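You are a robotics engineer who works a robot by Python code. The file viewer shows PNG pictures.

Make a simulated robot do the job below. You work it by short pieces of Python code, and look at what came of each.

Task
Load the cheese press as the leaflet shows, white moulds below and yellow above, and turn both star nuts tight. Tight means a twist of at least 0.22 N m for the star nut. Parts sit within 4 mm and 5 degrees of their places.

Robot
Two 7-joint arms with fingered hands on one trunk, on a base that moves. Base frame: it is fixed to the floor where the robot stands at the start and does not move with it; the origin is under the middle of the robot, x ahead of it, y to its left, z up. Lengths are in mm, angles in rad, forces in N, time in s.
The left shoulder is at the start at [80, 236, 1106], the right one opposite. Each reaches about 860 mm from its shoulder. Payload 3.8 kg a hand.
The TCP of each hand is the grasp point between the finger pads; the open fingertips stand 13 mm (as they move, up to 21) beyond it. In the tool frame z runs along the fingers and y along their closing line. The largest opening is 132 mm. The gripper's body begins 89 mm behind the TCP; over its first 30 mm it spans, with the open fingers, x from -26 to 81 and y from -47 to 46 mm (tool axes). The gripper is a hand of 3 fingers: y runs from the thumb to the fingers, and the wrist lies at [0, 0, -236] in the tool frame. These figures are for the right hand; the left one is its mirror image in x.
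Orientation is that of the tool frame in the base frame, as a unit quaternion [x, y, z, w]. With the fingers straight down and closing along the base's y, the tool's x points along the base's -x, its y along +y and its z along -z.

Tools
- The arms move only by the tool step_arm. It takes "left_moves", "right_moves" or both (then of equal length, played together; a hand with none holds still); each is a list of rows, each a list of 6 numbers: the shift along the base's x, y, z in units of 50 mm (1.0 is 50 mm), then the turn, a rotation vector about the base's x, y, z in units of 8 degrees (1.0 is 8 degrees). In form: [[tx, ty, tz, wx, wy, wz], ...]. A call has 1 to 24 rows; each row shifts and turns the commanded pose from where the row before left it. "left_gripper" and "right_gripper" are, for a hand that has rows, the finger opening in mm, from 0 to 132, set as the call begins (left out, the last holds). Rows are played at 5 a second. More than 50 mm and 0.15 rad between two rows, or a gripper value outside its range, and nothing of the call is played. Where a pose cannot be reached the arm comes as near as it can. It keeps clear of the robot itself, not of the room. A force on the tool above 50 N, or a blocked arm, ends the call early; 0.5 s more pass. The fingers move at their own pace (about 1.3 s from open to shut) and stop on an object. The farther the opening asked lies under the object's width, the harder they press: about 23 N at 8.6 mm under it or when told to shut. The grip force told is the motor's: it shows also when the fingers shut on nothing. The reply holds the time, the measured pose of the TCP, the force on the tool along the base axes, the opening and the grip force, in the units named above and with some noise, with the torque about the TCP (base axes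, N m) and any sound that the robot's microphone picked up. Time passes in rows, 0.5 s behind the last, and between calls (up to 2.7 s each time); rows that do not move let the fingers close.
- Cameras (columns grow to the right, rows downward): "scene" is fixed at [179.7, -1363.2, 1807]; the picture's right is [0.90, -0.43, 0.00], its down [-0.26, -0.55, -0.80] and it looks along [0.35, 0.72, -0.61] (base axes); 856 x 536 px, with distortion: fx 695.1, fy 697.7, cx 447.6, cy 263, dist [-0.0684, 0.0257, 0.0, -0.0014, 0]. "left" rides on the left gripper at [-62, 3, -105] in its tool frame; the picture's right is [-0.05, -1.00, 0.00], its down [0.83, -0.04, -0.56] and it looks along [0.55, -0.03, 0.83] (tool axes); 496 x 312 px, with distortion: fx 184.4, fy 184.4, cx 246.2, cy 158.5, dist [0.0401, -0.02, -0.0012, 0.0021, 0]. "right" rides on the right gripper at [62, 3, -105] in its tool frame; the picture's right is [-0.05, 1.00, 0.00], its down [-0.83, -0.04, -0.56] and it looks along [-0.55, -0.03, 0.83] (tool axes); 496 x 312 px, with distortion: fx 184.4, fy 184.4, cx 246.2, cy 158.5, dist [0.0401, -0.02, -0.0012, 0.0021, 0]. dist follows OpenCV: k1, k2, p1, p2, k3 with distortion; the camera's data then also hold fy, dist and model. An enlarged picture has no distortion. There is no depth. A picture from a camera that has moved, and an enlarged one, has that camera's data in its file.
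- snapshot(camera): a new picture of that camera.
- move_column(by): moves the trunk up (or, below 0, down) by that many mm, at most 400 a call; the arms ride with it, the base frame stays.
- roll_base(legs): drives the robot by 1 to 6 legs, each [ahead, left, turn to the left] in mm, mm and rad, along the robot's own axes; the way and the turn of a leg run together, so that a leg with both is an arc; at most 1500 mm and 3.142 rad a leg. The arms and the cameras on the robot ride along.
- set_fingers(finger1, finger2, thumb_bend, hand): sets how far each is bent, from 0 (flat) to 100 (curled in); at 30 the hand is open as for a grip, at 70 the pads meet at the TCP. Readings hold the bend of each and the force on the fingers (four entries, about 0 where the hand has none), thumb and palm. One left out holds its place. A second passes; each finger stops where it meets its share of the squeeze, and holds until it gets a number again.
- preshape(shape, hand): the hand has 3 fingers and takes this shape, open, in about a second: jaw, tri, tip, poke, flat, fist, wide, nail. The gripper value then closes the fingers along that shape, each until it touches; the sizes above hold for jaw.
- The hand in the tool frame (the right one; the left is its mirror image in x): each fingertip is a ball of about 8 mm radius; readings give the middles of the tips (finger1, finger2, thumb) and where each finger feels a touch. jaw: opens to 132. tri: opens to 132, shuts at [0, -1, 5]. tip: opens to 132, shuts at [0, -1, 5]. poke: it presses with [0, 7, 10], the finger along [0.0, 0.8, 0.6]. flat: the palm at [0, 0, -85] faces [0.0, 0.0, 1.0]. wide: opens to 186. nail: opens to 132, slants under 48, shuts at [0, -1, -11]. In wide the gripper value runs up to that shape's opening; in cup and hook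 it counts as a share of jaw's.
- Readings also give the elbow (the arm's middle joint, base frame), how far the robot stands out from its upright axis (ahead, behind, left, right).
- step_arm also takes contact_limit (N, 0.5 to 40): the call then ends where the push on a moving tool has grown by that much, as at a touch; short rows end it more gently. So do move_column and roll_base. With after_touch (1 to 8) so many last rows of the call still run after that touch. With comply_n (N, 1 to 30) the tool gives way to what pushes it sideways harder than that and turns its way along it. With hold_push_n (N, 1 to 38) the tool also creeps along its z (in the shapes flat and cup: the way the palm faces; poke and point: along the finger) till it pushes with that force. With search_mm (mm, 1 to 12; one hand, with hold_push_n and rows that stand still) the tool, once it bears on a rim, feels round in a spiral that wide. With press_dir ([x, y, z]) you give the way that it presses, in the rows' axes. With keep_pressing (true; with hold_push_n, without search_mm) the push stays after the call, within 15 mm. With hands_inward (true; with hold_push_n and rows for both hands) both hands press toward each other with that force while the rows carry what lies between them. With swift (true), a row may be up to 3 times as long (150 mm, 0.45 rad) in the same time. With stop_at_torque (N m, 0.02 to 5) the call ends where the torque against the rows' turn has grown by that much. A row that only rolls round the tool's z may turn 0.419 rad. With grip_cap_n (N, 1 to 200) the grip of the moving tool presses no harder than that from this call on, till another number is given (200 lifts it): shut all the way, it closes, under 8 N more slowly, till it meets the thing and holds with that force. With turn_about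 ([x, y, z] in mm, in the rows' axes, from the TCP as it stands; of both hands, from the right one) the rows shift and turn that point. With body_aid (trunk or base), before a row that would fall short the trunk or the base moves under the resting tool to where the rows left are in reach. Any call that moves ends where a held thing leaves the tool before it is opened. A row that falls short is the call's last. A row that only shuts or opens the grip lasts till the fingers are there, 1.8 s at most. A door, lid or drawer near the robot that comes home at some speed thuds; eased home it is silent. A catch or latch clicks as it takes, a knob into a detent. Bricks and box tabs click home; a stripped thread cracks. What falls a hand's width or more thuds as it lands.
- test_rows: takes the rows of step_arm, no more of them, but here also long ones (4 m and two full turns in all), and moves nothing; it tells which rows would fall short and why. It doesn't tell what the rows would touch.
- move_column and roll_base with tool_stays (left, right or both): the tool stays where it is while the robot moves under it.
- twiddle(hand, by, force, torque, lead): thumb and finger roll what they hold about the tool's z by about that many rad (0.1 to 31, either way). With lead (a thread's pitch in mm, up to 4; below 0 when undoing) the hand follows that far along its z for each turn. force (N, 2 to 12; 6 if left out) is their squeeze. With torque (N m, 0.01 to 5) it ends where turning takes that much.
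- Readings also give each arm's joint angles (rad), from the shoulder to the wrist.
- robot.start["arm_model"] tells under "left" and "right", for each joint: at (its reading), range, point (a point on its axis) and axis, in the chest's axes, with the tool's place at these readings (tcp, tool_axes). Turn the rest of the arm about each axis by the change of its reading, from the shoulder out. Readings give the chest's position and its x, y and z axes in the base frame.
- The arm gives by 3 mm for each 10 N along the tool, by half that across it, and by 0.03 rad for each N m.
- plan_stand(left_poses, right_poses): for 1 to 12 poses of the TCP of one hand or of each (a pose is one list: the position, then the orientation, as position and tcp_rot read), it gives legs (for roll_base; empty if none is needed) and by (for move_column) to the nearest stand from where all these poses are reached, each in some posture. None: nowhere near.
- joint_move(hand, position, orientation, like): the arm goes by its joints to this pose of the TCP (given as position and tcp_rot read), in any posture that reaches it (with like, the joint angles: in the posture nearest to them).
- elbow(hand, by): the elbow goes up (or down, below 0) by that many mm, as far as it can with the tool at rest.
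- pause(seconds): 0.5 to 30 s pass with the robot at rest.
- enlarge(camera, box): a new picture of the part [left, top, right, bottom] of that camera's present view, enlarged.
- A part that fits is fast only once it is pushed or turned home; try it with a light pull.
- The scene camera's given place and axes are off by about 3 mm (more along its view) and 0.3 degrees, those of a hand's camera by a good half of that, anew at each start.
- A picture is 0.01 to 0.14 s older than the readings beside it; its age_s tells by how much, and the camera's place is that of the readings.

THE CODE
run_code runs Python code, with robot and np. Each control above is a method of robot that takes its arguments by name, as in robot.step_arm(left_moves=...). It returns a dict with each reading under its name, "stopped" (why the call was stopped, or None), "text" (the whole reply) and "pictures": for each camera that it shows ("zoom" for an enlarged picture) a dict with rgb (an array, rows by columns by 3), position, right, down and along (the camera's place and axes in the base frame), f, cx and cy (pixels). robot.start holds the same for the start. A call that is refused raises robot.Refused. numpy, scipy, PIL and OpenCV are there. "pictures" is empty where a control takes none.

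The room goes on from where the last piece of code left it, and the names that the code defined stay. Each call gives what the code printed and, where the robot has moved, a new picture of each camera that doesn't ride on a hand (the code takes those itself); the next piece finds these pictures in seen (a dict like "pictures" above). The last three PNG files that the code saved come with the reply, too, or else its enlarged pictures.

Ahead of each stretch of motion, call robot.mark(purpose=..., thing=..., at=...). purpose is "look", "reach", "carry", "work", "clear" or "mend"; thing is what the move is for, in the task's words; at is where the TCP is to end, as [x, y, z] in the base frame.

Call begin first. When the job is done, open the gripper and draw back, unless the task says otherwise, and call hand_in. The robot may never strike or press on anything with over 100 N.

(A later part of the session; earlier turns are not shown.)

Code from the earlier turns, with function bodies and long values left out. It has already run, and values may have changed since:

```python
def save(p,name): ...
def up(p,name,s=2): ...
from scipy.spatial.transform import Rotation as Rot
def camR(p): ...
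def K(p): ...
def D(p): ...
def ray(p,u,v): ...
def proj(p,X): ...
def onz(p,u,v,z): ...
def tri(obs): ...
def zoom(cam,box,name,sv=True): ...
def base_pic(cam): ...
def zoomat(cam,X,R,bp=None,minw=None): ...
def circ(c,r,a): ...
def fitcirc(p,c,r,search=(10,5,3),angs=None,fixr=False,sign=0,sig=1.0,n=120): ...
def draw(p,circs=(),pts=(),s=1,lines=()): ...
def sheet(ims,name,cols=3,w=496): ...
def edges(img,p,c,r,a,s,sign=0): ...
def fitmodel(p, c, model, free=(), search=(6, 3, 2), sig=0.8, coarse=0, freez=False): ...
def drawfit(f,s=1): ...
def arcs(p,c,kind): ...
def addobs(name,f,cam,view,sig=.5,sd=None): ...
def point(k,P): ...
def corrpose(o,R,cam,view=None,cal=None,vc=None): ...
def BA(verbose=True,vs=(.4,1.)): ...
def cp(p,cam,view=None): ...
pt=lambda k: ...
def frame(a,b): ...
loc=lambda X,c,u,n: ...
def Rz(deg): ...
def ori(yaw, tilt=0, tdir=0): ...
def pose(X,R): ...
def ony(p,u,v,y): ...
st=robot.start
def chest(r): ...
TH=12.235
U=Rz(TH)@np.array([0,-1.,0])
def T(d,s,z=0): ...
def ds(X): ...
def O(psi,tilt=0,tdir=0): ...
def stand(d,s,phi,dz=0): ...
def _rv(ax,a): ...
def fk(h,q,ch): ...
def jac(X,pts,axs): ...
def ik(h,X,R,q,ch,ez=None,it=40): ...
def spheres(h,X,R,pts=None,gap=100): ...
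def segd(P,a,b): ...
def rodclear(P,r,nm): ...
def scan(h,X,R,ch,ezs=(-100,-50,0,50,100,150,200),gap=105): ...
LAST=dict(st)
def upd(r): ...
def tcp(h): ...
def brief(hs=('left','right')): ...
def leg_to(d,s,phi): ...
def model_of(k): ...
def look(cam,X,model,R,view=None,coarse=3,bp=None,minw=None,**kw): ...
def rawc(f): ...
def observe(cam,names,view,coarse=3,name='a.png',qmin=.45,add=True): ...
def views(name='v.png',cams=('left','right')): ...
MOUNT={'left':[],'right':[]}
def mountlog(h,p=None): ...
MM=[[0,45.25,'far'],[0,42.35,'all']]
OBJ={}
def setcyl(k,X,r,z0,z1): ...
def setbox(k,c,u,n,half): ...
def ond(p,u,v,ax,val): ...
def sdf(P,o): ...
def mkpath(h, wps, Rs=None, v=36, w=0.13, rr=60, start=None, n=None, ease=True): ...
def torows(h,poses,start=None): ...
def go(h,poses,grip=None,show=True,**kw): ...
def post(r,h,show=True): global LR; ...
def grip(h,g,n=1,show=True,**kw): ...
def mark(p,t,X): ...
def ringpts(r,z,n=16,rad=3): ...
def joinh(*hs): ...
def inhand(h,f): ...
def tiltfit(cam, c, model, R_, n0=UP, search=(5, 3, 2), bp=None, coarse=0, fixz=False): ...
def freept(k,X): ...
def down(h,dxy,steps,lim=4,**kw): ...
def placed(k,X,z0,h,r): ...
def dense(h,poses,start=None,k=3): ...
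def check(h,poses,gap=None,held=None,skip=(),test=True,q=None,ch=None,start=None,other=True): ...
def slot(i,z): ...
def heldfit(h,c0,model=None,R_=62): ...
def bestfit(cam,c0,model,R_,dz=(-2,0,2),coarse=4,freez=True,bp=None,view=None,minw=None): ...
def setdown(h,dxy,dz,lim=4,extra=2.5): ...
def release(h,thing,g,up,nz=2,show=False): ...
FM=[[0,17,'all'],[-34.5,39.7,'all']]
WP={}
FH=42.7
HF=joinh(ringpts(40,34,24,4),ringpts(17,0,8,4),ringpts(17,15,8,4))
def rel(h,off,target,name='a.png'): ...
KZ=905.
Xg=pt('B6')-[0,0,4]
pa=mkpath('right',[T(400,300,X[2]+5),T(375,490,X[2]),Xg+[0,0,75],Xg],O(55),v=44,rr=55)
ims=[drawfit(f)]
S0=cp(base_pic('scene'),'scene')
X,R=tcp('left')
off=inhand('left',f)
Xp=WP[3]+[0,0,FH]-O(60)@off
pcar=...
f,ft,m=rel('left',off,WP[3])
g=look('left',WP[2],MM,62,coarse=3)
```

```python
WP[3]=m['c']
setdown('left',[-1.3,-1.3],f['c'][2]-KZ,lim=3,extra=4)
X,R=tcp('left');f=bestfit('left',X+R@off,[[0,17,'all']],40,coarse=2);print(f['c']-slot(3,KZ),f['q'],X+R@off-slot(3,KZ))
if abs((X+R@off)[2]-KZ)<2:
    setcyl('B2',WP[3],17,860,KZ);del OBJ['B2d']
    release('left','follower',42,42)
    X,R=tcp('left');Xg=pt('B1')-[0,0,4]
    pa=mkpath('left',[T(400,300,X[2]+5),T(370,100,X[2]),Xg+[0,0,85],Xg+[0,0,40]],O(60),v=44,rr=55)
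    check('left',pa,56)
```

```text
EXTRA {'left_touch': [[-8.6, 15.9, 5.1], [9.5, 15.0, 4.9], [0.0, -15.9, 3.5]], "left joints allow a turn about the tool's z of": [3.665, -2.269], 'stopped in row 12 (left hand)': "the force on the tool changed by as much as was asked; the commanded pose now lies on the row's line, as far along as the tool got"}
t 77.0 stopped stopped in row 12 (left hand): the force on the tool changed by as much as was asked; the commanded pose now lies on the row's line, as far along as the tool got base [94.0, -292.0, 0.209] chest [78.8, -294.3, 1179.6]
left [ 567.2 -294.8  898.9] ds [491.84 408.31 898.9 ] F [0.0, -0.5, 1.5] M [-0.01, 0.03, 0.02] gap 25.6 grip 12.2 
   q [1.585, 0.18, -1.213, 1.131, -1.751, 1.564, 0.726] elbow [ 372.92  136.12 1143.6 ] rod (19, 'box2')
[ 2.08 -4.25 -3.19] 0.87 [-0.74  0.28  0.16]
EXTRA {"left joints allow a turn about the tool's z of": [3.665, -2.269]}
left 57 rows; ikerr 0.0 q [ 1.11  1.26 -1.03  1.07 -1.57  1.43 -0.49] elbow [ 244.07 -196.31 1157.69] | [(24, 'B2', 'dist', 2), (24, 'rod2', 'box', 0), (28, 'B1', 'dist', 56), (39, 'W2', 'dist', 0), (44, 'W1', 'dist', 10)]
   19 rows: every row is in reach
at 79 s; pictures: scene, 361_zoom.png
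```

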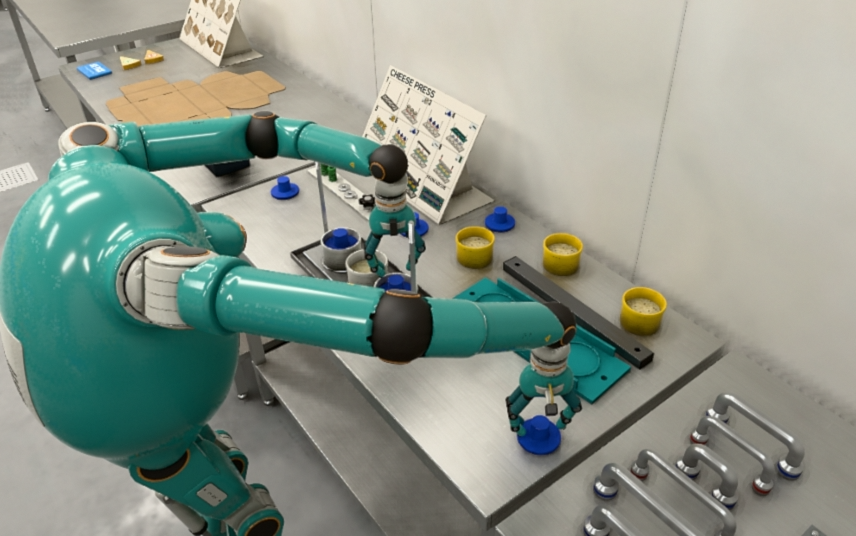

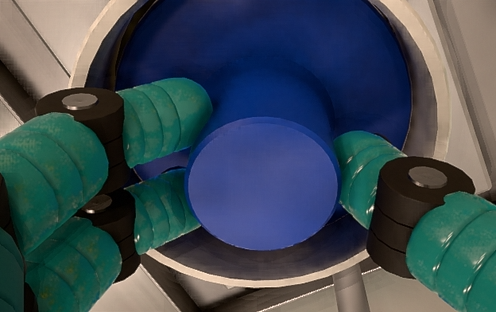

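```python
bp=base_pic('left');m=look('left',WP[3],MM,62,coarse=2,bp=bp);k_=look('left',WP[3]+[0,0,16],[[-1,17,'near'],[0,16.2,'all']],30,coarse=3,bp=bp)
print('mould',m['c']-slot(3,0),m['q'],'knob',k_['c']-slot(3,0),k_['q']);sheet([drawfit(m),drawfit(k_)],'b.png',2,600)
mark('reach','follower',Xg+[0,0,40]);go('left',pa,56,show=False)
grip('right',10,show=False)
X,R=tcp('right');f=bestfit('right',X+[0,0,5],FM,50);off=inhand('right',f);print(off,f['q'],LAST['right_grasp_force'],LAST['right_finger_gap'])
Xp=WP[2]+[0,-1,FH]-O(55)@off
pcar=mkpath('right',[X+[0,0,70],T(360,500,X[2]+115),T(400,320,Xp[2]+40),Xp+[0,0,40],Xp+[0,0,9]],O(55),v=43,rr=50)
q=check('right',pcar,30,HF,skip=('B6','B6d','table'))
```

```text
mould [  1.95   0.54 889.27] 0.8375 knob [  2.57  -1.29 905.27] 0.68
EXTRA {"left joints allow a turn about the tool's z of": [2.443, -3.491]}
EXTRA {'left_mean force': [0.01, -0.05, 0.01], 'right_mean force': [-0.22, -0.05, 0.4], 'right_touch': [[8.7, 16.6, 4.9], [-8.0, 16.0, 4.6], [0.3, -14.8, 4.0]], "right joints allow a turn about the tool's z of": [5.76, -0.524]}
[-0.15  0.78 -5.37] 0.715 12.2 26.0
right 54 rows; ikerr 0.0 q [ 1.82  0.54 -1.58  1.48  1.76 -1.32 -1.26] elbow [ 376.62  564.83 1241.59] | [(9, 'W1', 'held', 53), (27, 'W2', 'held', 53), (27, 'W3', 'held', 53)]
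   18 rows: every row is in reach
at 85 s; pictures: scene, b.png
```

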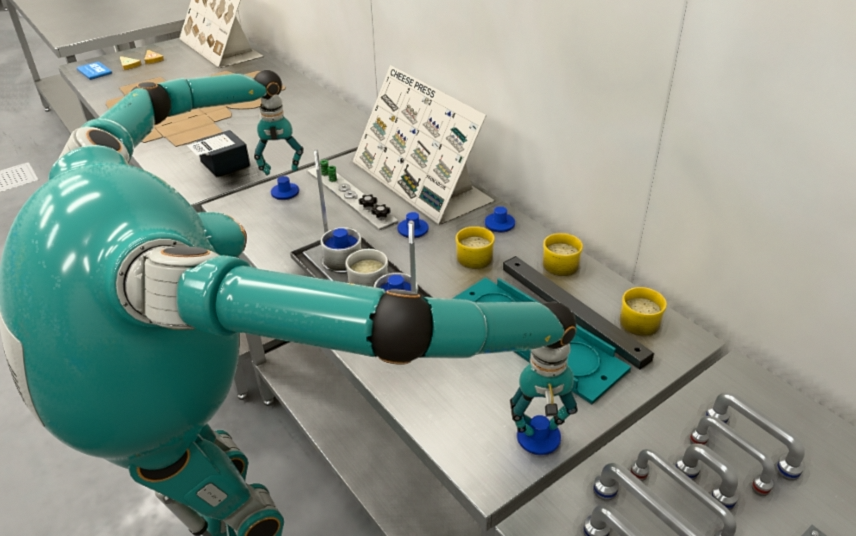

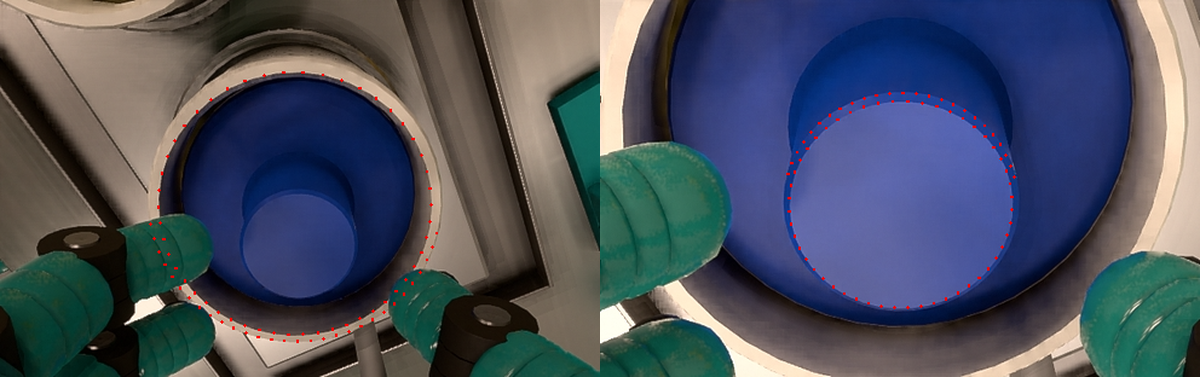

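```python
WP[3]=m['c']
f=bestfit('left',pt('B1'),[[0,16.2,'all'],[-1,17,'near'],[-35,39.7,'all']],50,coarse=2)
f=fitmodel(f['p'],f['c'],f['model'],free=[(0,1),(1,0),(2,0)],search=(3,2),freez=True);print(f['c']-pt('B1'),f['model'],f['q']);drawfit(f,1.5).save('b.png')
FM=[[0,16.1,'all'],[-1,17,'near'],[-35,39.7,'all']]
mark('carry','follower',Xp-[0,0,26]);go('right',pcar)
f,ft,m=rel('right',off,WP[2])
fs=look('scene',f['c'],[[-35,39.7,BA],[-41.5,39.3,'near']],55,coarse=3);print('scene follower',fs['c']-WP[2],fs['q']);drawfit(fs).save('c.png')
```

```text
[ 1.35 -0.06  0.71] [[0, np.float64(15.945856978558082), 'all'], [np.float64(-0.8189068503596174), 17, 'near'], [np.float64(-35.145597719358484), 39.7, 'all']] 0.848
EXTRA {'right_touch': [[8.4, 16.3, 4.5], [-8.5, 16.6, 5.2], [0.4, -14.9, 3.9]], "right joints allow a turn about the tool's z of": [4.712, -1.745]}
t 88.7 stopped None base [94.0, -292.0, 0.209] chest [79.3, -294.3, 1179.3]
right [ 542.9 -185.7  934.6] ds [491.22 296.53 934.6 ] F [-0.4, 0.0, -1.0] M [-0.01, 0.02, 0.02] gap 25.8 grip 11.9 
   q [1.813, 0.543, -1.567, 1.478, 1.754, -1.325, -1.26] elbow [ 378.18  563.95 1238.6 ] rod (88, 'fore2')
follower [-0.54 -0.9  52.52] 0.71 tiltfit [-0.63 -0.85 52.56] [-0.46  0.25 57.3 ] 0.72 mould [-0.05 -0.74  0.  ] 0.46
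Traceback (most recent call last):
  File "code54", line 8, in <module>
    fs=look('scene',f['c'],[[-35,39.7,BA],[-41.5,39.3,'near']],55,coarse=3);print('scene follower',fs['c']-WP[2],fs['q']);drawfit(fs).save('c.png')
  File "code24", line 13, in look
    f=fitmodel(p,X,model,coarse=coarse,**dict(dict(search=(3,2)),**kw));f['raw']=raw
  File "code9", line 28, in fitmodel
    a=arcs(p,c,m[2]);cc=c+[0,0,m[0]];uv=proj(p,circ(cc,m[1],a));t=proj(p,circ(cc,m[1],a+1e-3))-uv;nr=np.stack([t[:,1],-t[:,0]],1);nr/=np.linalg.norm(nr,axis=1)[:,None]
  File "code10", line 5, in arcs
    if not isinstance(kind,str): return a0+np.array(kind)
                                        ~~^~~~~~~~~~~~~~~
TypeError: unsupported operand type(s) for +: 'float' and 'function'
at 89 s; pictures: scene, b.png, a.png
```

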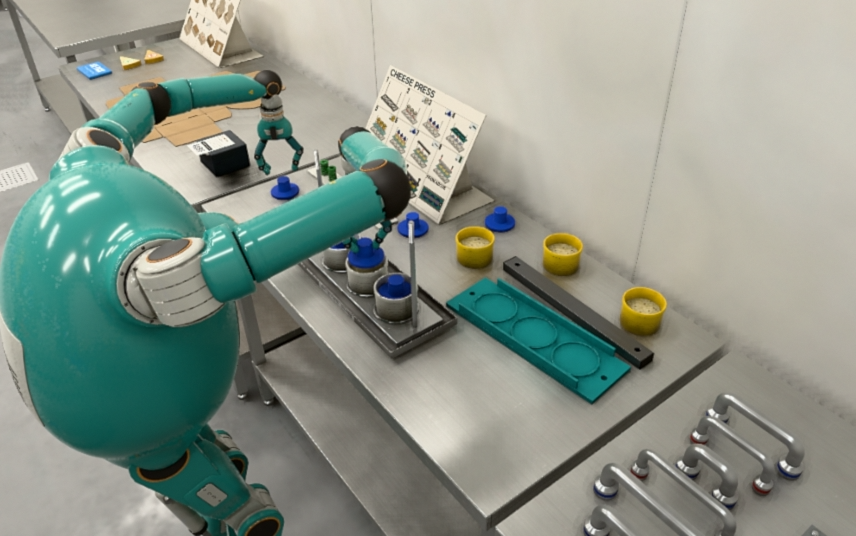

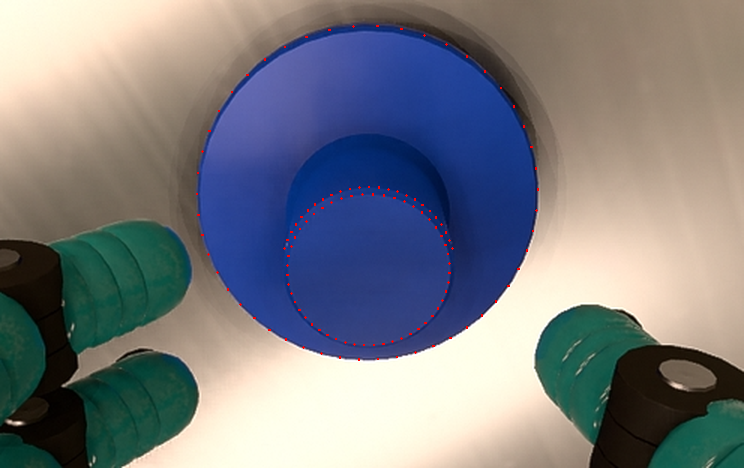

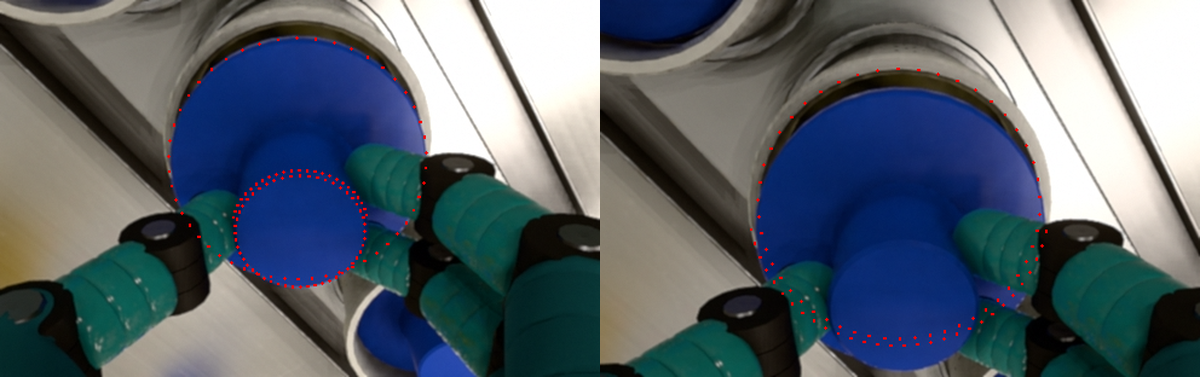

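```python
WP[2]=m['c'];BARC=np.r_[np.linspace(1.5,2.4,20),-np.linspace(1.5,2.4,20)]
setdown('right',[.2,0],f['c'][2]-KZ-.5,lim=3,extra=4)
X,R=tcp('right');print(X+R@off-slot(2,KZ))
if abs((X+R@off)[2]-KZ)<2.2:
    setcyl('B6',WP[2],17,860,KZ);del OBJ['B6d']
    release('right','follower',42,42)
    bp=base_pic('right');ims=[]
    for i in(1,2,3):
        for cam in('scene','right'):
            try:
                k_=look(cam,slot(i,KZ),[[-1,17,'near'],[0,16.1,'all']],30,coarse=4);print(i,cam,k_['c']-slot(i,0),k_['q']);ims.append(drawfit(k_))
            except Exception as e: print(i,cam,e)
    sheet(ims,'a.png')
```

```text
EXTRA {'right_touch': [[9.5, 16.5, 4.8], [-7.7, 15.1, 4.8], [-0.3, -14.7, 4.4]], "right joints allow a turn about the tool's z of": [4.363, -1.745], 'stopped in row 11 (right hand)': "the force on the tool changed by as much as was asked; the commanded pose now lies on the row's line, as far along as the tool got"}
t 91.4 stopped stopped in row 11 (right hand): the force on the tool changed by as much as was asked; the commanded pose now lies on the row's line, as far along as the tool got base [94.0, -292.0, 0.209] chest [79.1, -294.3, 1179.3]
right [ 543.2 -185.9  899.8] ds [491.47 296.79 899.8 ] F [0.0, 0.7, 0.6] M [0.01, 0.02, -0.01] gap 25.8 grip 11.7 
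   q [1.77, 0.517, -1.609, 1.464, 1.716, -1.267, -1.255] elbow [ 380.9   558.92 1221.5 ] rod (66, 'fore2')
[0.88 0.87 0.17]
EXTRA {"right joints allow a turn about the tool's z of": [4.712, -1.745]}
1 scene [  4.03  -4.51 905.  ] 0.30666666666666664
1 right [  0.78   3.18 905.  ] 0.41333333333333333
2 scene [  0.74   3.51 905.  ] 0.84
2 right [  0.03   1.19 905.  ] 0.58
3 scene [  3.63   2.2  905.  ] 0.8
3 right [  3.92  -1.05 905.  ] 0.23333333333333334
at 94 s; pictures: scene, a.png
```

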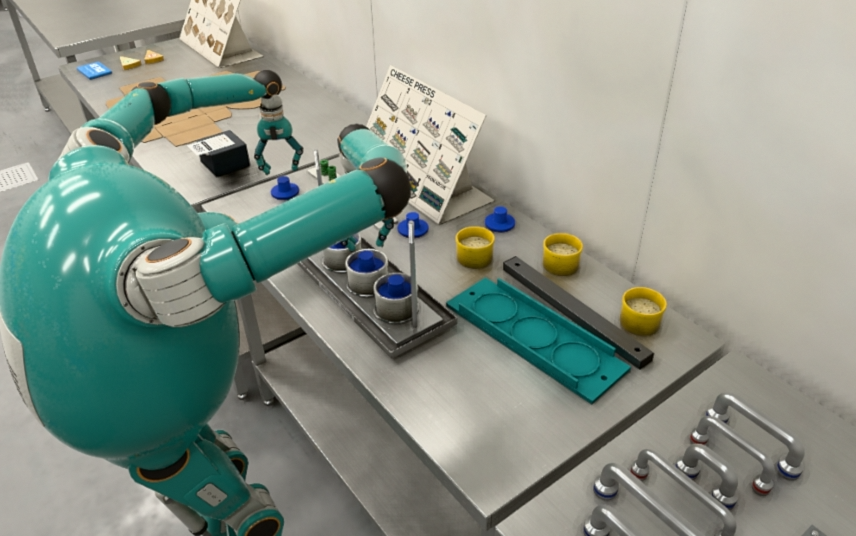

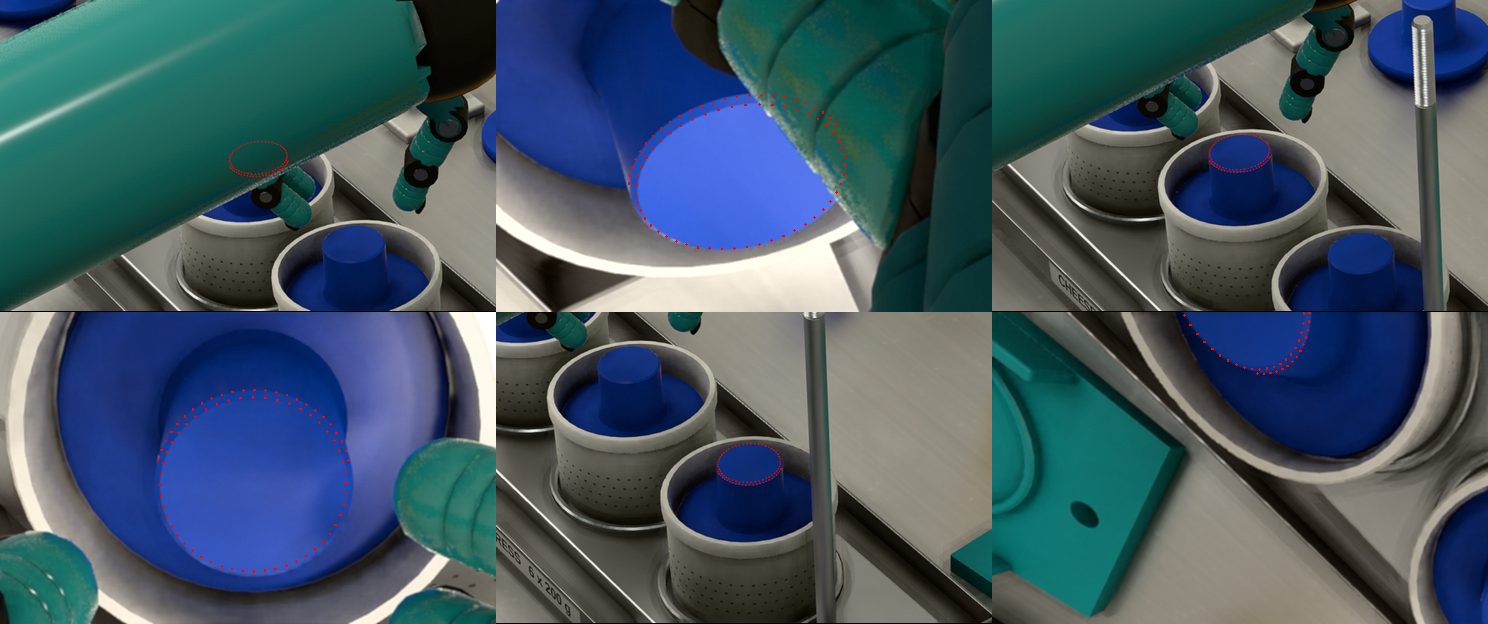

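```python
KZ=907.5;FH=44.
for k in('B2','B5','B6'): o=OBJ[k];OBJ[k]=('c',o[1],17,860,KZ)
tc,tu,tn=frame(pt('TH1'),pt('TH2'));bc,bu,bn=frame(pt('BH1'),pt('BH2'));pc,pu,pn=frame(pt('RB1'),pt('RB2'))
psi_t=np.degrees(np.arctan2(tn[1],tn[0]))-TH;psi_b=np.degrees(np.arctan2(bn[1],bn[0]))-TH;psi_p=np.degrees(np.arctan2(pn[1],pn[0]))-TH
print(psi_t,psi_b,psi_p,ds(tc),ds(bc),ds(pc))
C0=(np.array([-15.4,0,1180.5]),Rz(-np.degrees(np.arctan2(-chest(LAST)[1][0,1],chest(LAST)[1][1,1])))@chest(LAST)[1])
def simseq(h,sd,seq,q=None,start=None,sd0=(30,305,0)):
    q=np.array(LAST[h+'_joint angles']) if q is None else q;cur=start or tcp(h)
    for t in np.linspace(0,1,10): q,e,_=ik(h,cur[0],cur[1],q,stand(*(np.array(sd0)*(1-t)+np.array(sd)*t)))
    ch=stand(*sd)
    for nm,wps,R in seq:
        pa=mkpath(h,wps,R,start=cur);mx=0;rc=(999,'');q4=0;q6=0;q7=0
        for X,Rr in pa:
            q,e,pts=ik(h,X,Rr,q,ch);mx=max(mx,e);rc=min(rc,rodclear(*spheres(h,X,Rr,pts,90)));q4=max(q4,q[3]);q6=max(q6,abs(q[5]));q7=max(q7,abs(q[6]))
        print(f'  {nm:8s} err {mx:.0f} rod {rc} reach {np.linalg.norm(pts[5]-pts[1]):.0f} q4max {q4:.2f} q6 {q6:.2f} q7 {q7:.2f}',q,'elbow',ds(pts[3]).round())
        cur=pa[-1]
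ZU=KZ+10   # tray top in the press
def up(X,z): return np.array([X[0],X[1],z])
def seqR(ty=25):
    Y=lambda k:pt(k)-[0,0,14];B=lambda k:pt(k)-[0,0,4];S=lambda i:slot(i,ZU+48);F=lambda i:slot(i,ZU+76)
    return [('tray',[T(600,320,960),T(640,560,950),up(tc,900),up(tc,826)],O(90+psi_t)),
    ('trayup',[up(tc,1000),T(600,520,1150),up(pc,1150),up(pc,1120)],O(90)),('traydn',[up(pc,934)],O(90)),
    ('Y1',[up(pc,1000),up(Y('Y1'),950),Y('Y1')],O(-60)),('R3',[up(Y('Y1'),1050),T(600,380,1050),up(S(3),1030),S(3)],O(-60)),
    ('Y2',[up(S(3),1050),T(620,400,1030),up(Y('Y2'),950),Y('Y2')],O(0,ty,0)),('R1',[up(Y('Y2'),1000),T(620,220,1050),up(S(1),1030),S(1)],O(75,ty,75)),
    ('Y3',[up(S(1),1050),T(650,260,1030),up(Y('Y3'),950),Y('Y3')],O(-15,ty,-15)),('R2',[up(Y('Y3'),1000),T(640,320,1060),up(S(2),1060),S(2)],O(75,ty,75)),
    ('B4',[up(S(2),1050),up(B('B4'),930),B('B4')],O(20,ty,20)),('F2',[up(B('B4'),950),up(F(2),1060),F(2)],O(75,ty,75)),
    ('B3',[up(F(2),1050),T(620,240,1030),up(B('B3'),930),B('B3')],O(0)),('F3',[up(B('B3'),950),T(620,360,1060),up(F(3),1060),F(3)],O(-60)),
    ('bar',[up(F(3),1050),T(620,400,1030),up(bc,900),up(bc,818)],O(-90)),('barup',[up(bc,1000),T(620,500,1150),up(pc,1150),up(pc,1120)],O(-90))]
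for sd in[(170,300,15),(170,330,20)]:
    print(sd);simseq('right',sd,seqR())
```

```text
6.349572646030481 0.14389222563615256 0.1168500784165829 [683.85 631.35 811.31] [805.54 626.3  823.1 ] [489.86 296.87 826.96]
(170, 300, 15)
  tray     err 0 rod (62, 'prox2') reach 458 q4max 2.19 q6 1.28 q7 2.58 [ 1.4   1.51 -1.76  1.68  1.7  -0.97 -2.58] elbow [ 472.  762. 1228.]
  trayup   err 0 rod (52, 'dist2') reach 357 q4max 2.11 q6 1.71 q7 2.59 [ 2.16  1.03 -1.42  2.11  2.12 -1.47 -1.37] elbow [ 523.  594. 1371.]
  traydn   err 0 rod (87, 'cam2') reach 324 q4max 2.25 q6 1.44 q7 1.36 [ 1.87  0.88 -1.68  2.24  1.63 -1.18 -1.18] elbow [ 567.  563. 1282.]
  Y1       err 0 rod (75, 'upper2') reach 546 q4max 2.24 q6 1.25 q7 1.12 [ 1.7   0.76 -1.88  1.19  1.92 -1.08  0.41] elbow [ 580.  541. 1215.]
  R3       err 0 rod (21, 'box2') reach 260 q4max 2.48 q6 1.38 q7 1.22 [ 2.09  1.28 -1.93  2.48  1.69 -1.09  1.22] elbow [ 508.  673. 1337.]
  Y2       err 0 rod (22, 'box2') reach 565 q4max 2.48 q6 1.27 q7 1.17 [ 1.57  0.95 -1.87  1.06  1.62 -0.72 -0.77] elbow [ 569.  612. 1196.]
  R1       err 0 rod (35, 'dist1') reach 315 q4max 2.28 q6 0.94 q7 1.13 [ 1.97  0.82 -1.72  2.27  1.27 -0.83 -0.6 ] elbow [ 563.  535. 1307.]
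  Y3       err 0 rod (38, 'dist1') reach 590 q4max 2.28 q6 0.92 q7 1.30 [ 1.41  1.21 -1.89  0.84  1.96 -0.67 -1.15] elbow [ 529.  698. 1187.]
  R2       err 30 rod (57, 'cam2') reach 250 q4max 2.51 q6 0.96 q7 1.45 [ 2.57  0.81 -2.55  2.51  0.48 -0.23  0.18] elbow [ 474.  531. 1445.]
  B4       err 2 rod (24, 'upper2') reach 614 q4max 2.51 q6 0.71 q7 1.33 [ 1.66  0.37 -2.19  0.52  2.27 -0.7  -1.27] elbow [ 568.  433. 1161.]
  F2       err 0 rod (37, 'upper2') reach 249 q4max 2.51 q6 0.73 q7 1.38 [ 2.64  0.91 -2.52  2.51  1.06 -0.22 -0.38] elbow [ 458.  560. 1456.]
  B3       err 0 rod (61, 'cam2') reach 601 q4max 2.50 q6 1.05 q7 0.98 [ 1.87  0.15 -2.28  0.73  2.5  -1.05 -0.67] elbow [ 534.  353. 1203.]
  F3       err 0 rod (22, 'box2') reach 267 q4max 2.45 q6 1.10 q7 0.95 [ 2.69  1.01 -2.57  2.45  2.04 -0.65  0.95] elbow [ 445.  595. 1458.]
  bar      err 0 rod (30, 'box2') reach 575 q4max 2.44 q6 0.96 q7 0.91 [ 1.68  1.04 -2.39  0.98  2.49 -0.89  0.12] elbow [ 559.  638. 1223.]
  barup    err 0 rod (66, 'dist2') reach 360 q4max 2.10 q6 1.33 q7 1.31 [ 2.83  0.87 -2.25  2.1   2.56 -1.01  1.31] elbow [ 405.  548. 1495.]
(170, 330, 20)
  tray     err 0 rod (62, 'prox2') reach 436 q4max 2.19 q6 1.28 q7 2.47 [ 1.41  1.59 -1.8   1.78  1.66 -0.93 -2.47] elbow [ 493.  781. 1238.]
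  trayup   err 0 rod (52, 'dist2') reach 359 q4max 2.13 q6 1.71 q7 2.49 [ 2.16  1.03 -1.42  2.11  2.12 -1.47 -1.29] elbow [ 548.  590. 1370.]
  traydn   err 0 rod (87, 'cam2') reach 326 q4max 2.24 q6 1.44 q7 1.27 [ 1.87  0.88 -1.67  2.23  1.63 -1.18 -1.1 ] elbow [ 589.  556. 1281.]
  Y1       err 0 rod (83, 'upper2') reach 537 q4max 2.23 q6 1.25 q7 1.04 [ 1.69  0.82 -1.88  1.26  1.9  -1.07  0.5 ] elbow [ 599.  554. 1219.]
  R3       err 0 rod (21, 'box2') reach 254 q4max 2.50 q6 1.37 q7 1.35 [ 2.08  1.27 -1.91  2.5   1.68 -1.09  1.35] elbow [ 541.  669. 1337.]
  Y2       err 0 rod (22, 'box2') reach 549 q4max 2.50 q6 1.29 q7 1.30 [ 1.58  1.04 -1.92  1.18  1.55 -0.72 -0.62] elbow [ 588.  632. 1208.]
  R1       err 0 rod (35, 'dist1') reach 320 q4max 2.26 q6 0.95 q7 1.01 [ 1.99  0.8  -1.73  2.26  1.26 -0.85 -0.51] elbow [ 580.  526. 1310.]
  Y3       err 0 rod (38, 'dist1') reach 566 q4max 2.26 q6 0.93 q7 1.13 [ 1.46  1.35 -2.    1.05  1.87 -0.6  -0.95] elbow [ 542.  728. 1213.]
  R2       err 26 rod (57, 'cam2') reach 249 q4max 2.51 q6 0.98 q7 1.30 [ 2.62  0.73 -2.57  2.51  0.26 -0.25  0.54] elbow [ 479.  509. 1455.]
  B4       err 7 rod (36, 'upper2') reach 606 q4max 2.51 q6 0.67 q7 1.21 [ 1.7   0.46 -2.23  0.66  2.22 -0.65 -1.13] elbow [ 587.  451. 1179.]
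  F2       err 16 rod (48, 'upper2') reach 249 q4max 2.51 q6 0.70 q7 1.26 [ 2.71  0.79 -2.57  2.51  0.62 -0.16  0.21] elbow [ 458.  529. 1474.]
  B3       err 0 rod (61, 'cam2') reach 600 q4max 2.51 q6 1.03 q7 2.50 [ 1.87  0.17 -2.35  0.73 -0.56  1.03  2.5 ] elbow [ 542.  357. 1206.]
  F3       err 230 rod (22, 'box2') reach 386 q4max 2.00 q6 1.08 q7 3.00 [ 2.4   1.03 -2.57  2.   -0.4   0.79  3.  ] elbow [ 525.  601. 1400.]
  bar      err 239 rod (30, 'box2') reach 582 q4max 1.98 q6 1.06 q7 3.00 [ 1.66  1.05 -2.57  0.92 -0.31  0.9   3.  ] elbow [ 584.  643. 1219.]
  barup    err 363 rod (66, 'dist2') reach 361 q4max 2.10 q6 1.64 q7 3.00 [ 2.74  0.92 -2.14  2.1   2.46 -1.07  1.49] elbow [ 449.  566. 1479.]
at 94 s; pictures: none, as the robot has not moved
```

```python
def seqR(ty=27,tb=32):
    Y=lambda k:pt(k)-[0,0,14];B=lambda k:pt(k)-[0,0,4];S=lambda i:slot(i,ZU+48);F=lambda i:slot(i,ZU+76)
    return [('tray',[T(600,320,960),T(640,560,950),up(tc,900),up(tc,826)],O(90+psi_t)),
    ('trayup',[up(tc,1000),T(600,520,1150),up(pc,1150),up(pc,1120)],O(90)),('traydn',[up(pc,934)],O(90)),
    ('Y1',[up(pc,1000),up(Y('Y1'),950),Y('Y1')],O(60)),('R1',[up(Y('Y1'),1020),T(600,220,1040),up(S(1),1030),S(1)],O(60)),
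    ('Y2',[up(S(1),1040),T(620,260,1030),up(Y('Y2'),950),Y('Y2')],O(0,ty,0)),('R2',[up(Y('Y2'),1000),T(620,320,1050),up(S(2),1030),S(2)],O(-65,ty,-65)),
    ('Y3',[up(S(2),1040),T(650,340,1030),up(Y('Y3'),950),Y('Y3')],O(-15,ty,-15)),('R3',[up(Y('Y3'),1000),T(640,400,1050),up(S(3),1040),S(3)],O(-65,ty,-65)),
    ('B4',[up(S(3),1040),T(640,370,1020),up(B('B4'),930),B('B4')],O(15,tb,15)),('F3',[up(B('B4'),950),T(640,370,1050),up(F(3),1050),F(3)],O(-65,tb,-65)),
    ('B3',[up(F(3),1050),T(620,300,1030),up(B('B3'),930),B('B3')],O(20,18,20)),('F2',[up(B('B3'),950),T(620,260,1060),up(F(2),1060),F(2)],O(20,18,20)),
    ('bar',[up(F(2),1050),T(620,360,1030),up(bc,900),up(bc,818)],O(90)),('barup',[up(bc,1000),T(620,500,1150),up(pc,1150),up(pc,1120)],O(90))]
for sd in[(165,300,15),(165,290,12)]:
    print(sd);simseq('right',sd,seqR())
```

```text
(165, 300, 15)
  tray     err 0 rod (62, 'prox2') reach 463 q4max 2.18 q6 1.28 q7 2.59 [ 1.4   1.5  -1.75  1.66  1.71 -0.98 -2.59] elbow [ 469.  760. 1226.]
  trayup   err 0 rod (52, 'dist2') reach 360 q4max 2.10 q6 1.71 q7 2.60 [ 2.16  1.03 -1.42  2.1   2.12 -1.48 -1.39] elbow [ 519.  594. 1369.]
  traydn   err 0 rod (87, 'cam2') reach 327 q4max 2.23 q6 1.44 q7 1.37 [ 1.87  0.89 -1.67  2.23  1.63 -1.18 -1.2 ] elbow [ 562.  565. 1281.]
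  Y1       err 0 rod (64, 'upper2') reach 551 q4max 2.23 q6 1.31 q7 1.74 [ 1.61  0.76 -1.71  1.16  1.8  -1.17 -1.68] elbow [ 575.  549. 1193.]
  R1       err 0 rod (21, 'box1') reach 409 q4max 1.90 q6 1.43 q7 1.67 [ 2.02  0.59 -1.65  1.9   1.83 -1.19 -0.72] elbow [ 552.  460. 1306.]
  Y2       err 0 rod (22, 'box1') reach 564 q4max 1.92 q6 1.26 q7 0.97 [ 1.55  0.96 -1.85  1.07  1.55 -0.71 -0.72] elbow [ 563.  615. 1192.]
  R2       err 0 rod (64, 'cam1') reach 375 q4max 2.07 q6 1.55 q7 1.60 [ 2.15  0.53 -1.82  2.04  1.85 -1.45  1.6 ] elbow [ 534.  435. 1337.]
  Y3       err 0 rod (66, 'cam1') reach 589 q4max 2.06 q6 1.55 q7 1.57 [ 1.39  1.22 -1.86  0.86  1.9  -0.64 -1.11] elbow [ 523.  701. 1185.]
  R3       err 0 rod (30, 'dist2') reach 287 q4max 2.39 q6 1.52 q7 1.64 [ 2.15  0.83 -1.93  2.38  1.71 -1.4   1.64] elbow [ 538.  533. 1352.]
  B4       err 0 rod (15, 'upper2') reach 598 q4max 2.40 q6 1.49 q7 1.58 [ 1.58  0.5  -1.8   0.76  1.51 -0.69 -0.8 ] elbow [ 570.  473. 1153.]
  F3       err 0 rod (27, 'upper2') reach 294 q4max 2.37 q6 1.55 q7 1.63 [ 2.22  0.79 -1.91  2.35  1.81 -1.47  1.63] elbow [ 528.  517. 1371.]
  B3       err 0 rod (44, 'dist2') reach 540 q4max 2.37 q6 1.53 q7 1.56 [ 1.73  0.42 -1.8   1.24  1.46 -0.95 -0.38] elbow [ 564.  433. 1194.]
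  F2       err 0 rod (58, 'upper2') reach 261 q4max 2.47 q6 1.23 q7 0.40 [ 2.11  0.93 -1.71  2.47  1.43 -1.19  0.34] elbow [ 537.  565. 1348.]
  bar      err 0 rod (58, 'cam2') reach 579 q4max 2.46 q6 1.19 q7 2.86 [ 1.42  1.13 -1.76  0.95  1.98 -1.1  -2.86] elbow [ 538.  674. 1180.]
  barup    err 0 rod (61, 'dist2') reach 360 q4max 2.10 q6 1.65 q7 2.85 [ 2.28  1.04 -1.57  2.1   2.17 -1.39 -1.45] elbow [ 503.  593. 1394.]
(165, 290, 12)
  tray     err 0 rod (62, 'prox2') reach 475 q4max 2.16 q6 1.29 q7 2.64 [ 1.4   1.43 -1.72  1.6   1.71 -1.   -2.64] elbow [ 460.  754. 1218.]
  trayup   err 0 rod (52, 'dist2') reach 364 q4max 2.08 q6 1.70 q7 2.63 [ 2.16  1.01 -1.42  2.08  2.11 -1.47 -1.44] elbow [ 505.  595. 1370.]
  traydn   err 0 rod (87, 'cam2') reach 332 q4max 2.21 q6 1.44 q7 1.42 [ 1.87  0.87 -1.67  2.21  1.64 -1.18 -1.25] elbow [ 549.  568. 1281.]
  Y1       err 0 rod (58, 'upper2') reach 560 q4max 2.21 q6 1.31 q7 1.79 [ 1.62  0.7  -1.71  1.1   1.81 -1.19 -1.73] elbow [ 564.  540. 1189.]
  R1       err 0 rod (21, 'box1') reach 411 q4max 1.89 q6 1.44 q7 1.72 [ 2.03  0.56 -1.65  1.89  1.84 -1.18 -0.76] elbow [ 542.  462. 1307.]
  Y2       err 0 rod (22, 'box1') reach 575 q4max 1.91 q6 1.26 q7 1.03 [ 1.55  0.88 -1.83  0.98  1.59 -0.72 -0.81] elbow [ 553.  603. 1184.]
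  R2       err 0 rod (64, 'cam1') reach 376 q4max 2.06 q6 1.52 q7 1.56 [ 2.17  0.5  -1.83  2.04  1.85 -1.42  1.56] elbow [ 521.  436. 1343.]
  Y3       err 0 rod (66, 'cam1') reach 601 q4max 2.05 q6 1.52 q7 1.53 [ 1.38  1.11 -1.81  0.72  1.94 -0.68 -1.21] elbow [ 517.  684. 1170.]
  R3       err 0 rod (30, 'dist2') reach 291 q4max 2.38 q6 1.49 q7 1.59 [ 2.18  0.81 -1.95  2.36  1.7  -1.37  1.59] elbow [ 523.  533. 1359.]
  B4       err 0 rod (7, 'upper2') reach 607 q4max 2.39 q6 1.45 q7 1.54 [ 1.57  0.42 -1.78  0.65  1.57 -0.69 -0.91] elbow [ 556.  459. 1144.]
  F3       err 0 rod (20, 'upper2') reach 297 q4max 2.36 q6 1.51 q7 1.58 [ 2.26  0.76 -1.94  2.34  1.8  -1.44  1.58] elbow [ 512.  516. 1379.]
  B3       err 0 rod (44, 'dist2') reach 545 q4max 2.36 q6 1.49 q7 1.51 [ 1.74  0.37 -1.81  1.2   1.49 -0.94 -0.42] elbow [ 553.  429. 1194.]
  F2       err 0 rod (60, 'upper2') reach 265 q4max 2.46 q6 1.20 q7 0.44 [ 2.13  0.92 -1.73  2.46  1.43 -1.15  0.29] elbow [ 521.  570. 1353.]
  bar      err 0 rod (58, 'cam2') reach 591 q4max 2.45 q6 1.17 q7 2.93 [ 1.42  1.03 -1.75  0.83  1.99 -1.13 -2.93] elbow [ 531.  658. 1170.]
  barup    err 0 rod (61, 'dist2') reach 364 q4max 2.08 q6 1.63 q7 2.91 [ 2.29  1.02 -1.58  2.08  2.17 -1.38 -1.5 ] elbow [ 487.  593. 1397.]
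at 94 s; pictures: none, as the robot has not moved
```

```python
leg=leg_to(165,310,17);print(leg)
mark('reach','tray (middle plate)',up(tc,826))
r=upd(robot.roll_base(legs=[leg],tool_stays='both'));brief();print(ds(np.array(LAST['robot x, y, heading'])),np.degrees(LAST['robot x, y, heading'][2])-TH)
for h in('left','right'):mountlog(h);print(h,np.mean([m[0] for m in MOUNT[h]],0),np.std([m[0] for m in MOUNT[h]],0),len(MOUNT[h]))
views()
```

```text
[133.37529660235964, -24.49556853521078, 0.2999079476753361]
t 97.1 stopped None base [227.7, -264.7, 0.512] chest [213.7, -273.2, 1180.2]
left [479.8 328.  881.4] ds [ 538.41 -218.87  881.4 ] F [0.5, 0.1, 0.0] M [0.0, 0.0, 0.01] gap 55.0 grip 0.0 
   q [1.141, 1.194, -1.019, 1.396, -1.665, 1.466, -0.389] elbow [ 241.11 -226.65 1151.  ] rod (282, 'box1')
right [ 543.2 -184.2  941.2] ds [491.83 295.13 941.2 ] F [0.0, 0.6, 0.2] M [0.0, 0.01, 0.01] gap 41.7 grip 0.1 
   q [1.834, 0.913, -1.613, 2.241, 1.63, -1.236, -0.564] elbow [ 573.16  564.18 1272.6 ] rod (101, 'fore2')
[166.43 306.94   0.51] 17.10043911069815
left [ -61.15    3.44 -105.11] [0.89 0.82 0.61] 21
right [  61.09    3.15 -103.75] [0.97 0.7  0.75] 18
at 97 s; pictures: scene, v.png
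```

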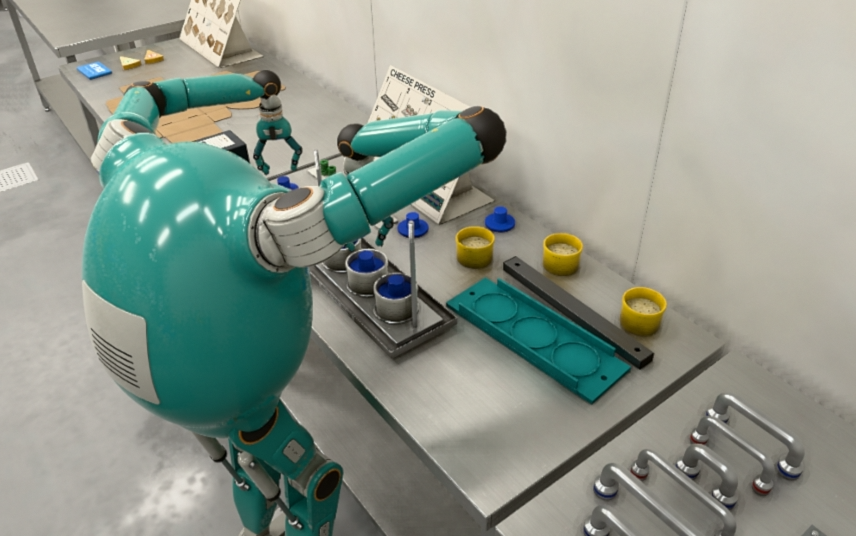

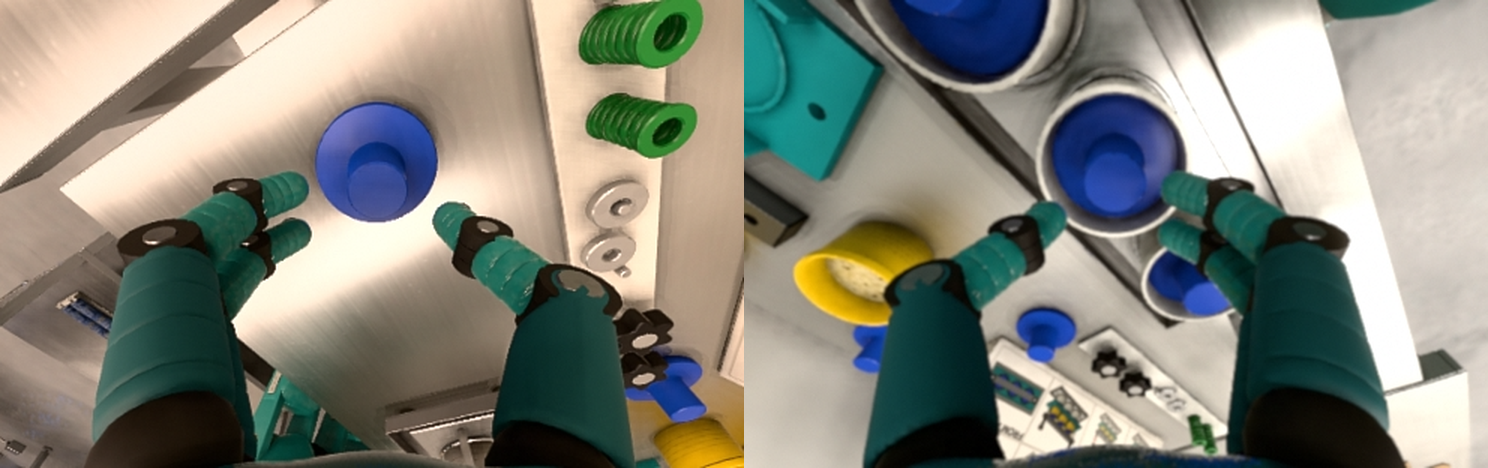

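```python
def refine(h,p=None):
    p=p or base_pic(h);mp=np.mean([m[0] for m in MOUNT[h]],0);mR=Rot.from_matrix([m[1] for m in MOUNT[h]]).mean().as_matrix()
    R=camR(p).T@mR;X=np.array(p['position'])-R@mp
    if np.linalg.norm(X-LAST[h+'_position'])<5:
        LAST[h+'_position']=[float(x) for x in X.round(2)];LAST[h+'_tcp_rot']=[float(x) for x in Rot.from_matrix(R).as_quat()]
def post(r,h,show=True):
    global LR
    LR=r
    extra={k:v for k,v in r.items() if k not in st and k!='pictures' and 'joints allow' not in k and (show or not('mean force' in k or 'touch' in k))}
    if extra: print('EXTRA',extra)
    for hh in('left','right'):
        p=base_pic(hh)
        if hh==h: mountlog(hh,p)
        refine(hh,p)
    if show: brief((h,))
refine('left');refine('right')
o=observe('right',['TH1','Y1','B3','N1','N2'],'right6',3,'b.png');o=observe('left',['N1','N2','B3'],'left6',3,'c.png');BA(1)
tc,tu,tn=frame(pt('TH1'),pt('TH2'));psi_t=np.degrees(np.arctan2(tn[1],tn[0]))-TH
setbox('tray',[tc[0],tc[1],815.5],tu,tn,[200,63.6,15.5])
Xg=up(tc,825)
pa=mkpath('right',[T(630,330,955),T(670,580,940),Xg+[0,0,70],Xg+[0,0,28]],[(.8,O(90+psi_t))],v=42,rr=60)
check('right',pa,132)
```

```text
TH1 right d [-0.15 -1.1   0.  ] q 1.0 
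Y1 right d [-0.06 -1.35  0.  ] q 0.74 
B3 right d [ 1.   -1.32  0.  ] q 0.85 
N1 right d [ 1.07 -1.2   0.  ] q 1.0 
N2 right d [ 0.78 -1.35  0.  ] q 1.0 
N1 left d [ 0.06 -0.92  0.  ] q 1.0 
N2 left d [ 0.05 -1.09  0.  ] q 1.0 
B3 left d [ 0.34 -2.17  0.  ] q 0.61 
{'px': (541.9, 0.4), 'py': (-186.3, 0.4), 'pyaw': (-1.3553, 0.0), 'pz': (826.9, 1.5), 'rtz': (1087.6, 1.5), 'rsp': (110.0, 0.1), 'pl': (196.7, 0.3), 'pw': (59.0, 0.3), 'zW': (861.5, 1.5), 'zB': (842.5, 1.5), 'zT': (811.2, 1.5), 'zBar': (823.1, 1.5), 'zN': (838.1, 1.5)}
{'scene': array([ 1.64, -0.38,  1.34, -1.77,  6.22,  0.9 ]), 'left': array([-0.58, -0.73,  1.1 , -0.93,  0.65, -1.03]), 'right': array([-0.05,  1.01, -0.73, -0.9 , -2.73,  2.3 ])}
[('W2p', 'scene0', 0.5, 0.0), ('W2p', 'right1', 0.5, 0.0)]
right 42 rows; ikerr 0.0 q [ 1.43  1.59 -1.74  1.73  1.71 -1.02 -2.56] elbow [ 467.95  771.19 1241.59] | [(12, 'tray', 'dist', 41), (26, 'B6', 'dist', 5), (28, 'bar', 'dist', 41), (38, 'table', 'dist', 41), (42, 'W1', 'dist', 2)]
   14 rows: every row is in reach
at 97 s; pictures: scene, b.png, c.png
```

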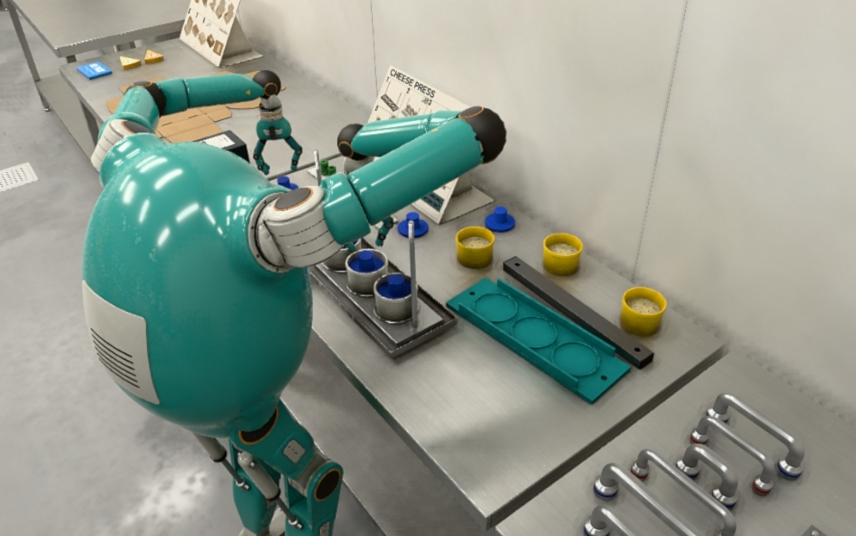

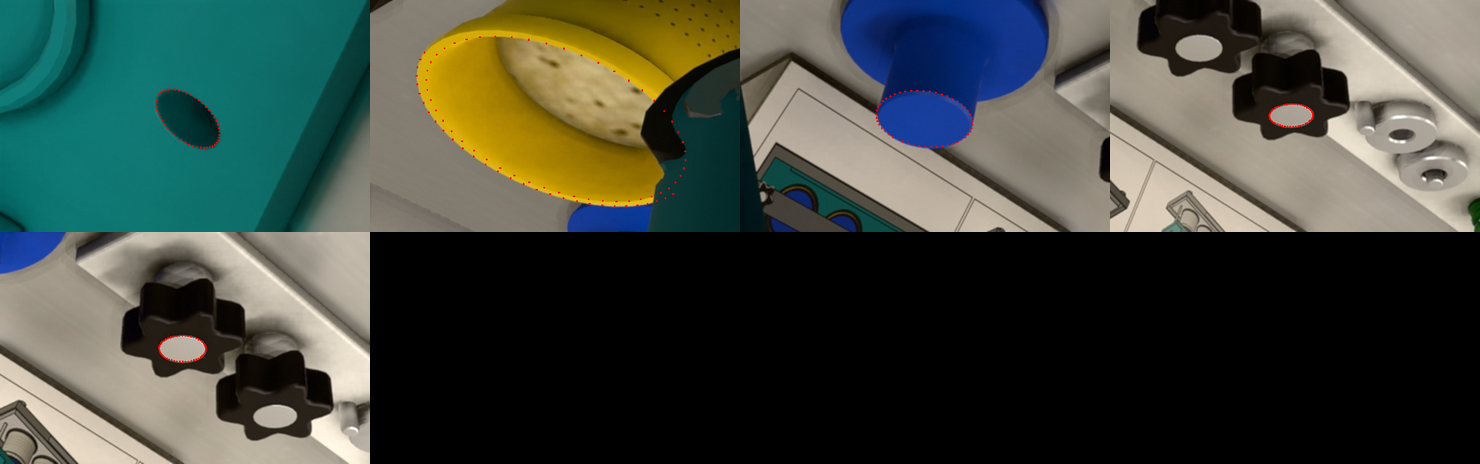

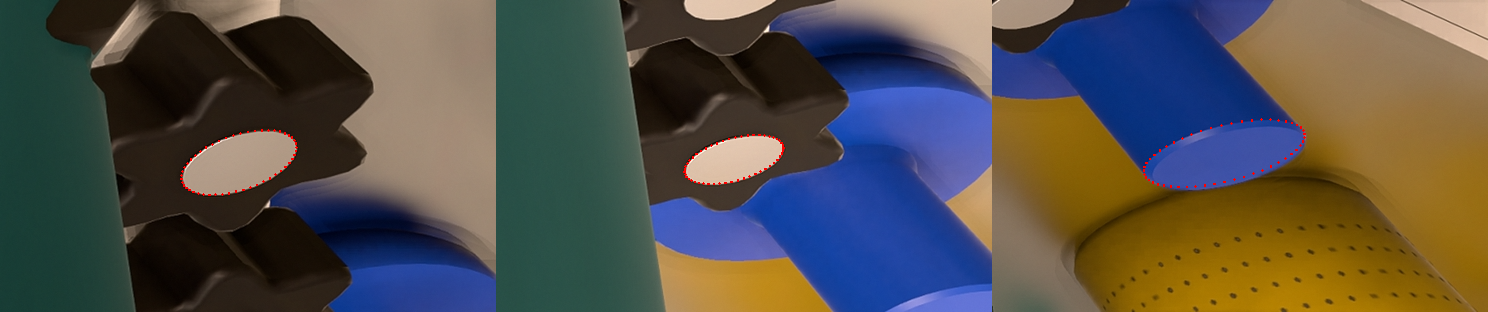

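```python
mark('reach','tray (middle plate)',Xg);go('right',pa,132)
print(LAST['right_fingertips'])
o=observe('right',['TH1','BH1','Y1','RT2'],'right7',3,'b.png')
X,R=tcp('right');p=cp(base_pic('right'),'right')
L=[(up(tc,831)+tn*s*63.5-tu*160,up(tc,831)+tn*s*63.5+tu*40) for s in(1,-1)]
p=cp(robot.enlarge(camera='right',box=[60,0,436,236])['pictures']['zoom'],'right')
draw(p,[(up(tc,814),47.5)],lines=L,s=2.5).save('a.png')
```

```text
t 100.3 stopped None base [227.9, -264.7, 0.512] chest [213.8, -272.9, 1180.2]
right [ 803.78 -471.64  852.37] ds [685.57 631.27 852.37] F [-0.1, 0.5, 0.4] M [0.0, 0.0, -0.03] gap 130.3 grip 0.1 
   q [1.401, 1.585, -1.703, 1.731, 1.703, -1.03, -2.562] elbow [ 467.73  772.88 1240.6 ] rod (178, 'upper2')
[[12.2, 74.0, 5.2], [-12.4, 73.7, 4.4], [-0.2, -75.1, 4.3]]
TH1 right d [-0.33 -1.17  0.  ] q 1.0 
Traceback (most recent call last):
  File "code24", line 22, in observe
    f=look(cam,pt(k),m,R,None,coarse,bp);out[k]=f
  File "code24", line 13, in look
    f=fitmodel(p,X,model,coarse=coarse,**dict(dict(search=(3,2)),**kw));f['raw']=raw
  File "code9", line 48, in fitmodel
    sol=least_squares(res,list(c)+[model[i][j] for i,j in free],loss='cauchy',f_scale=.5)
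  File "code9", line 47, in res
    return np.concatenate([((proj(p,circ(cc+[0,0,m[0]],m[1],a))-E)*n).sum(1) for m,(E,n,a) in zip(mm,dat) if len(a)])
           ~~~~~~~~~~~~~~^^^^^^^^^^^^^^^^^^^^^^^^^^^^^^^^^^^^^^^^^^^^^^^^^^^^^^^^^^^^^^^^^^^^^^^^^^^^^^^^^^^^^^^^^^^^
ValueError: need at least one array to concatenate
at 100 s; pictures: scene, 430_zoom.png, 431_zoom.png
```

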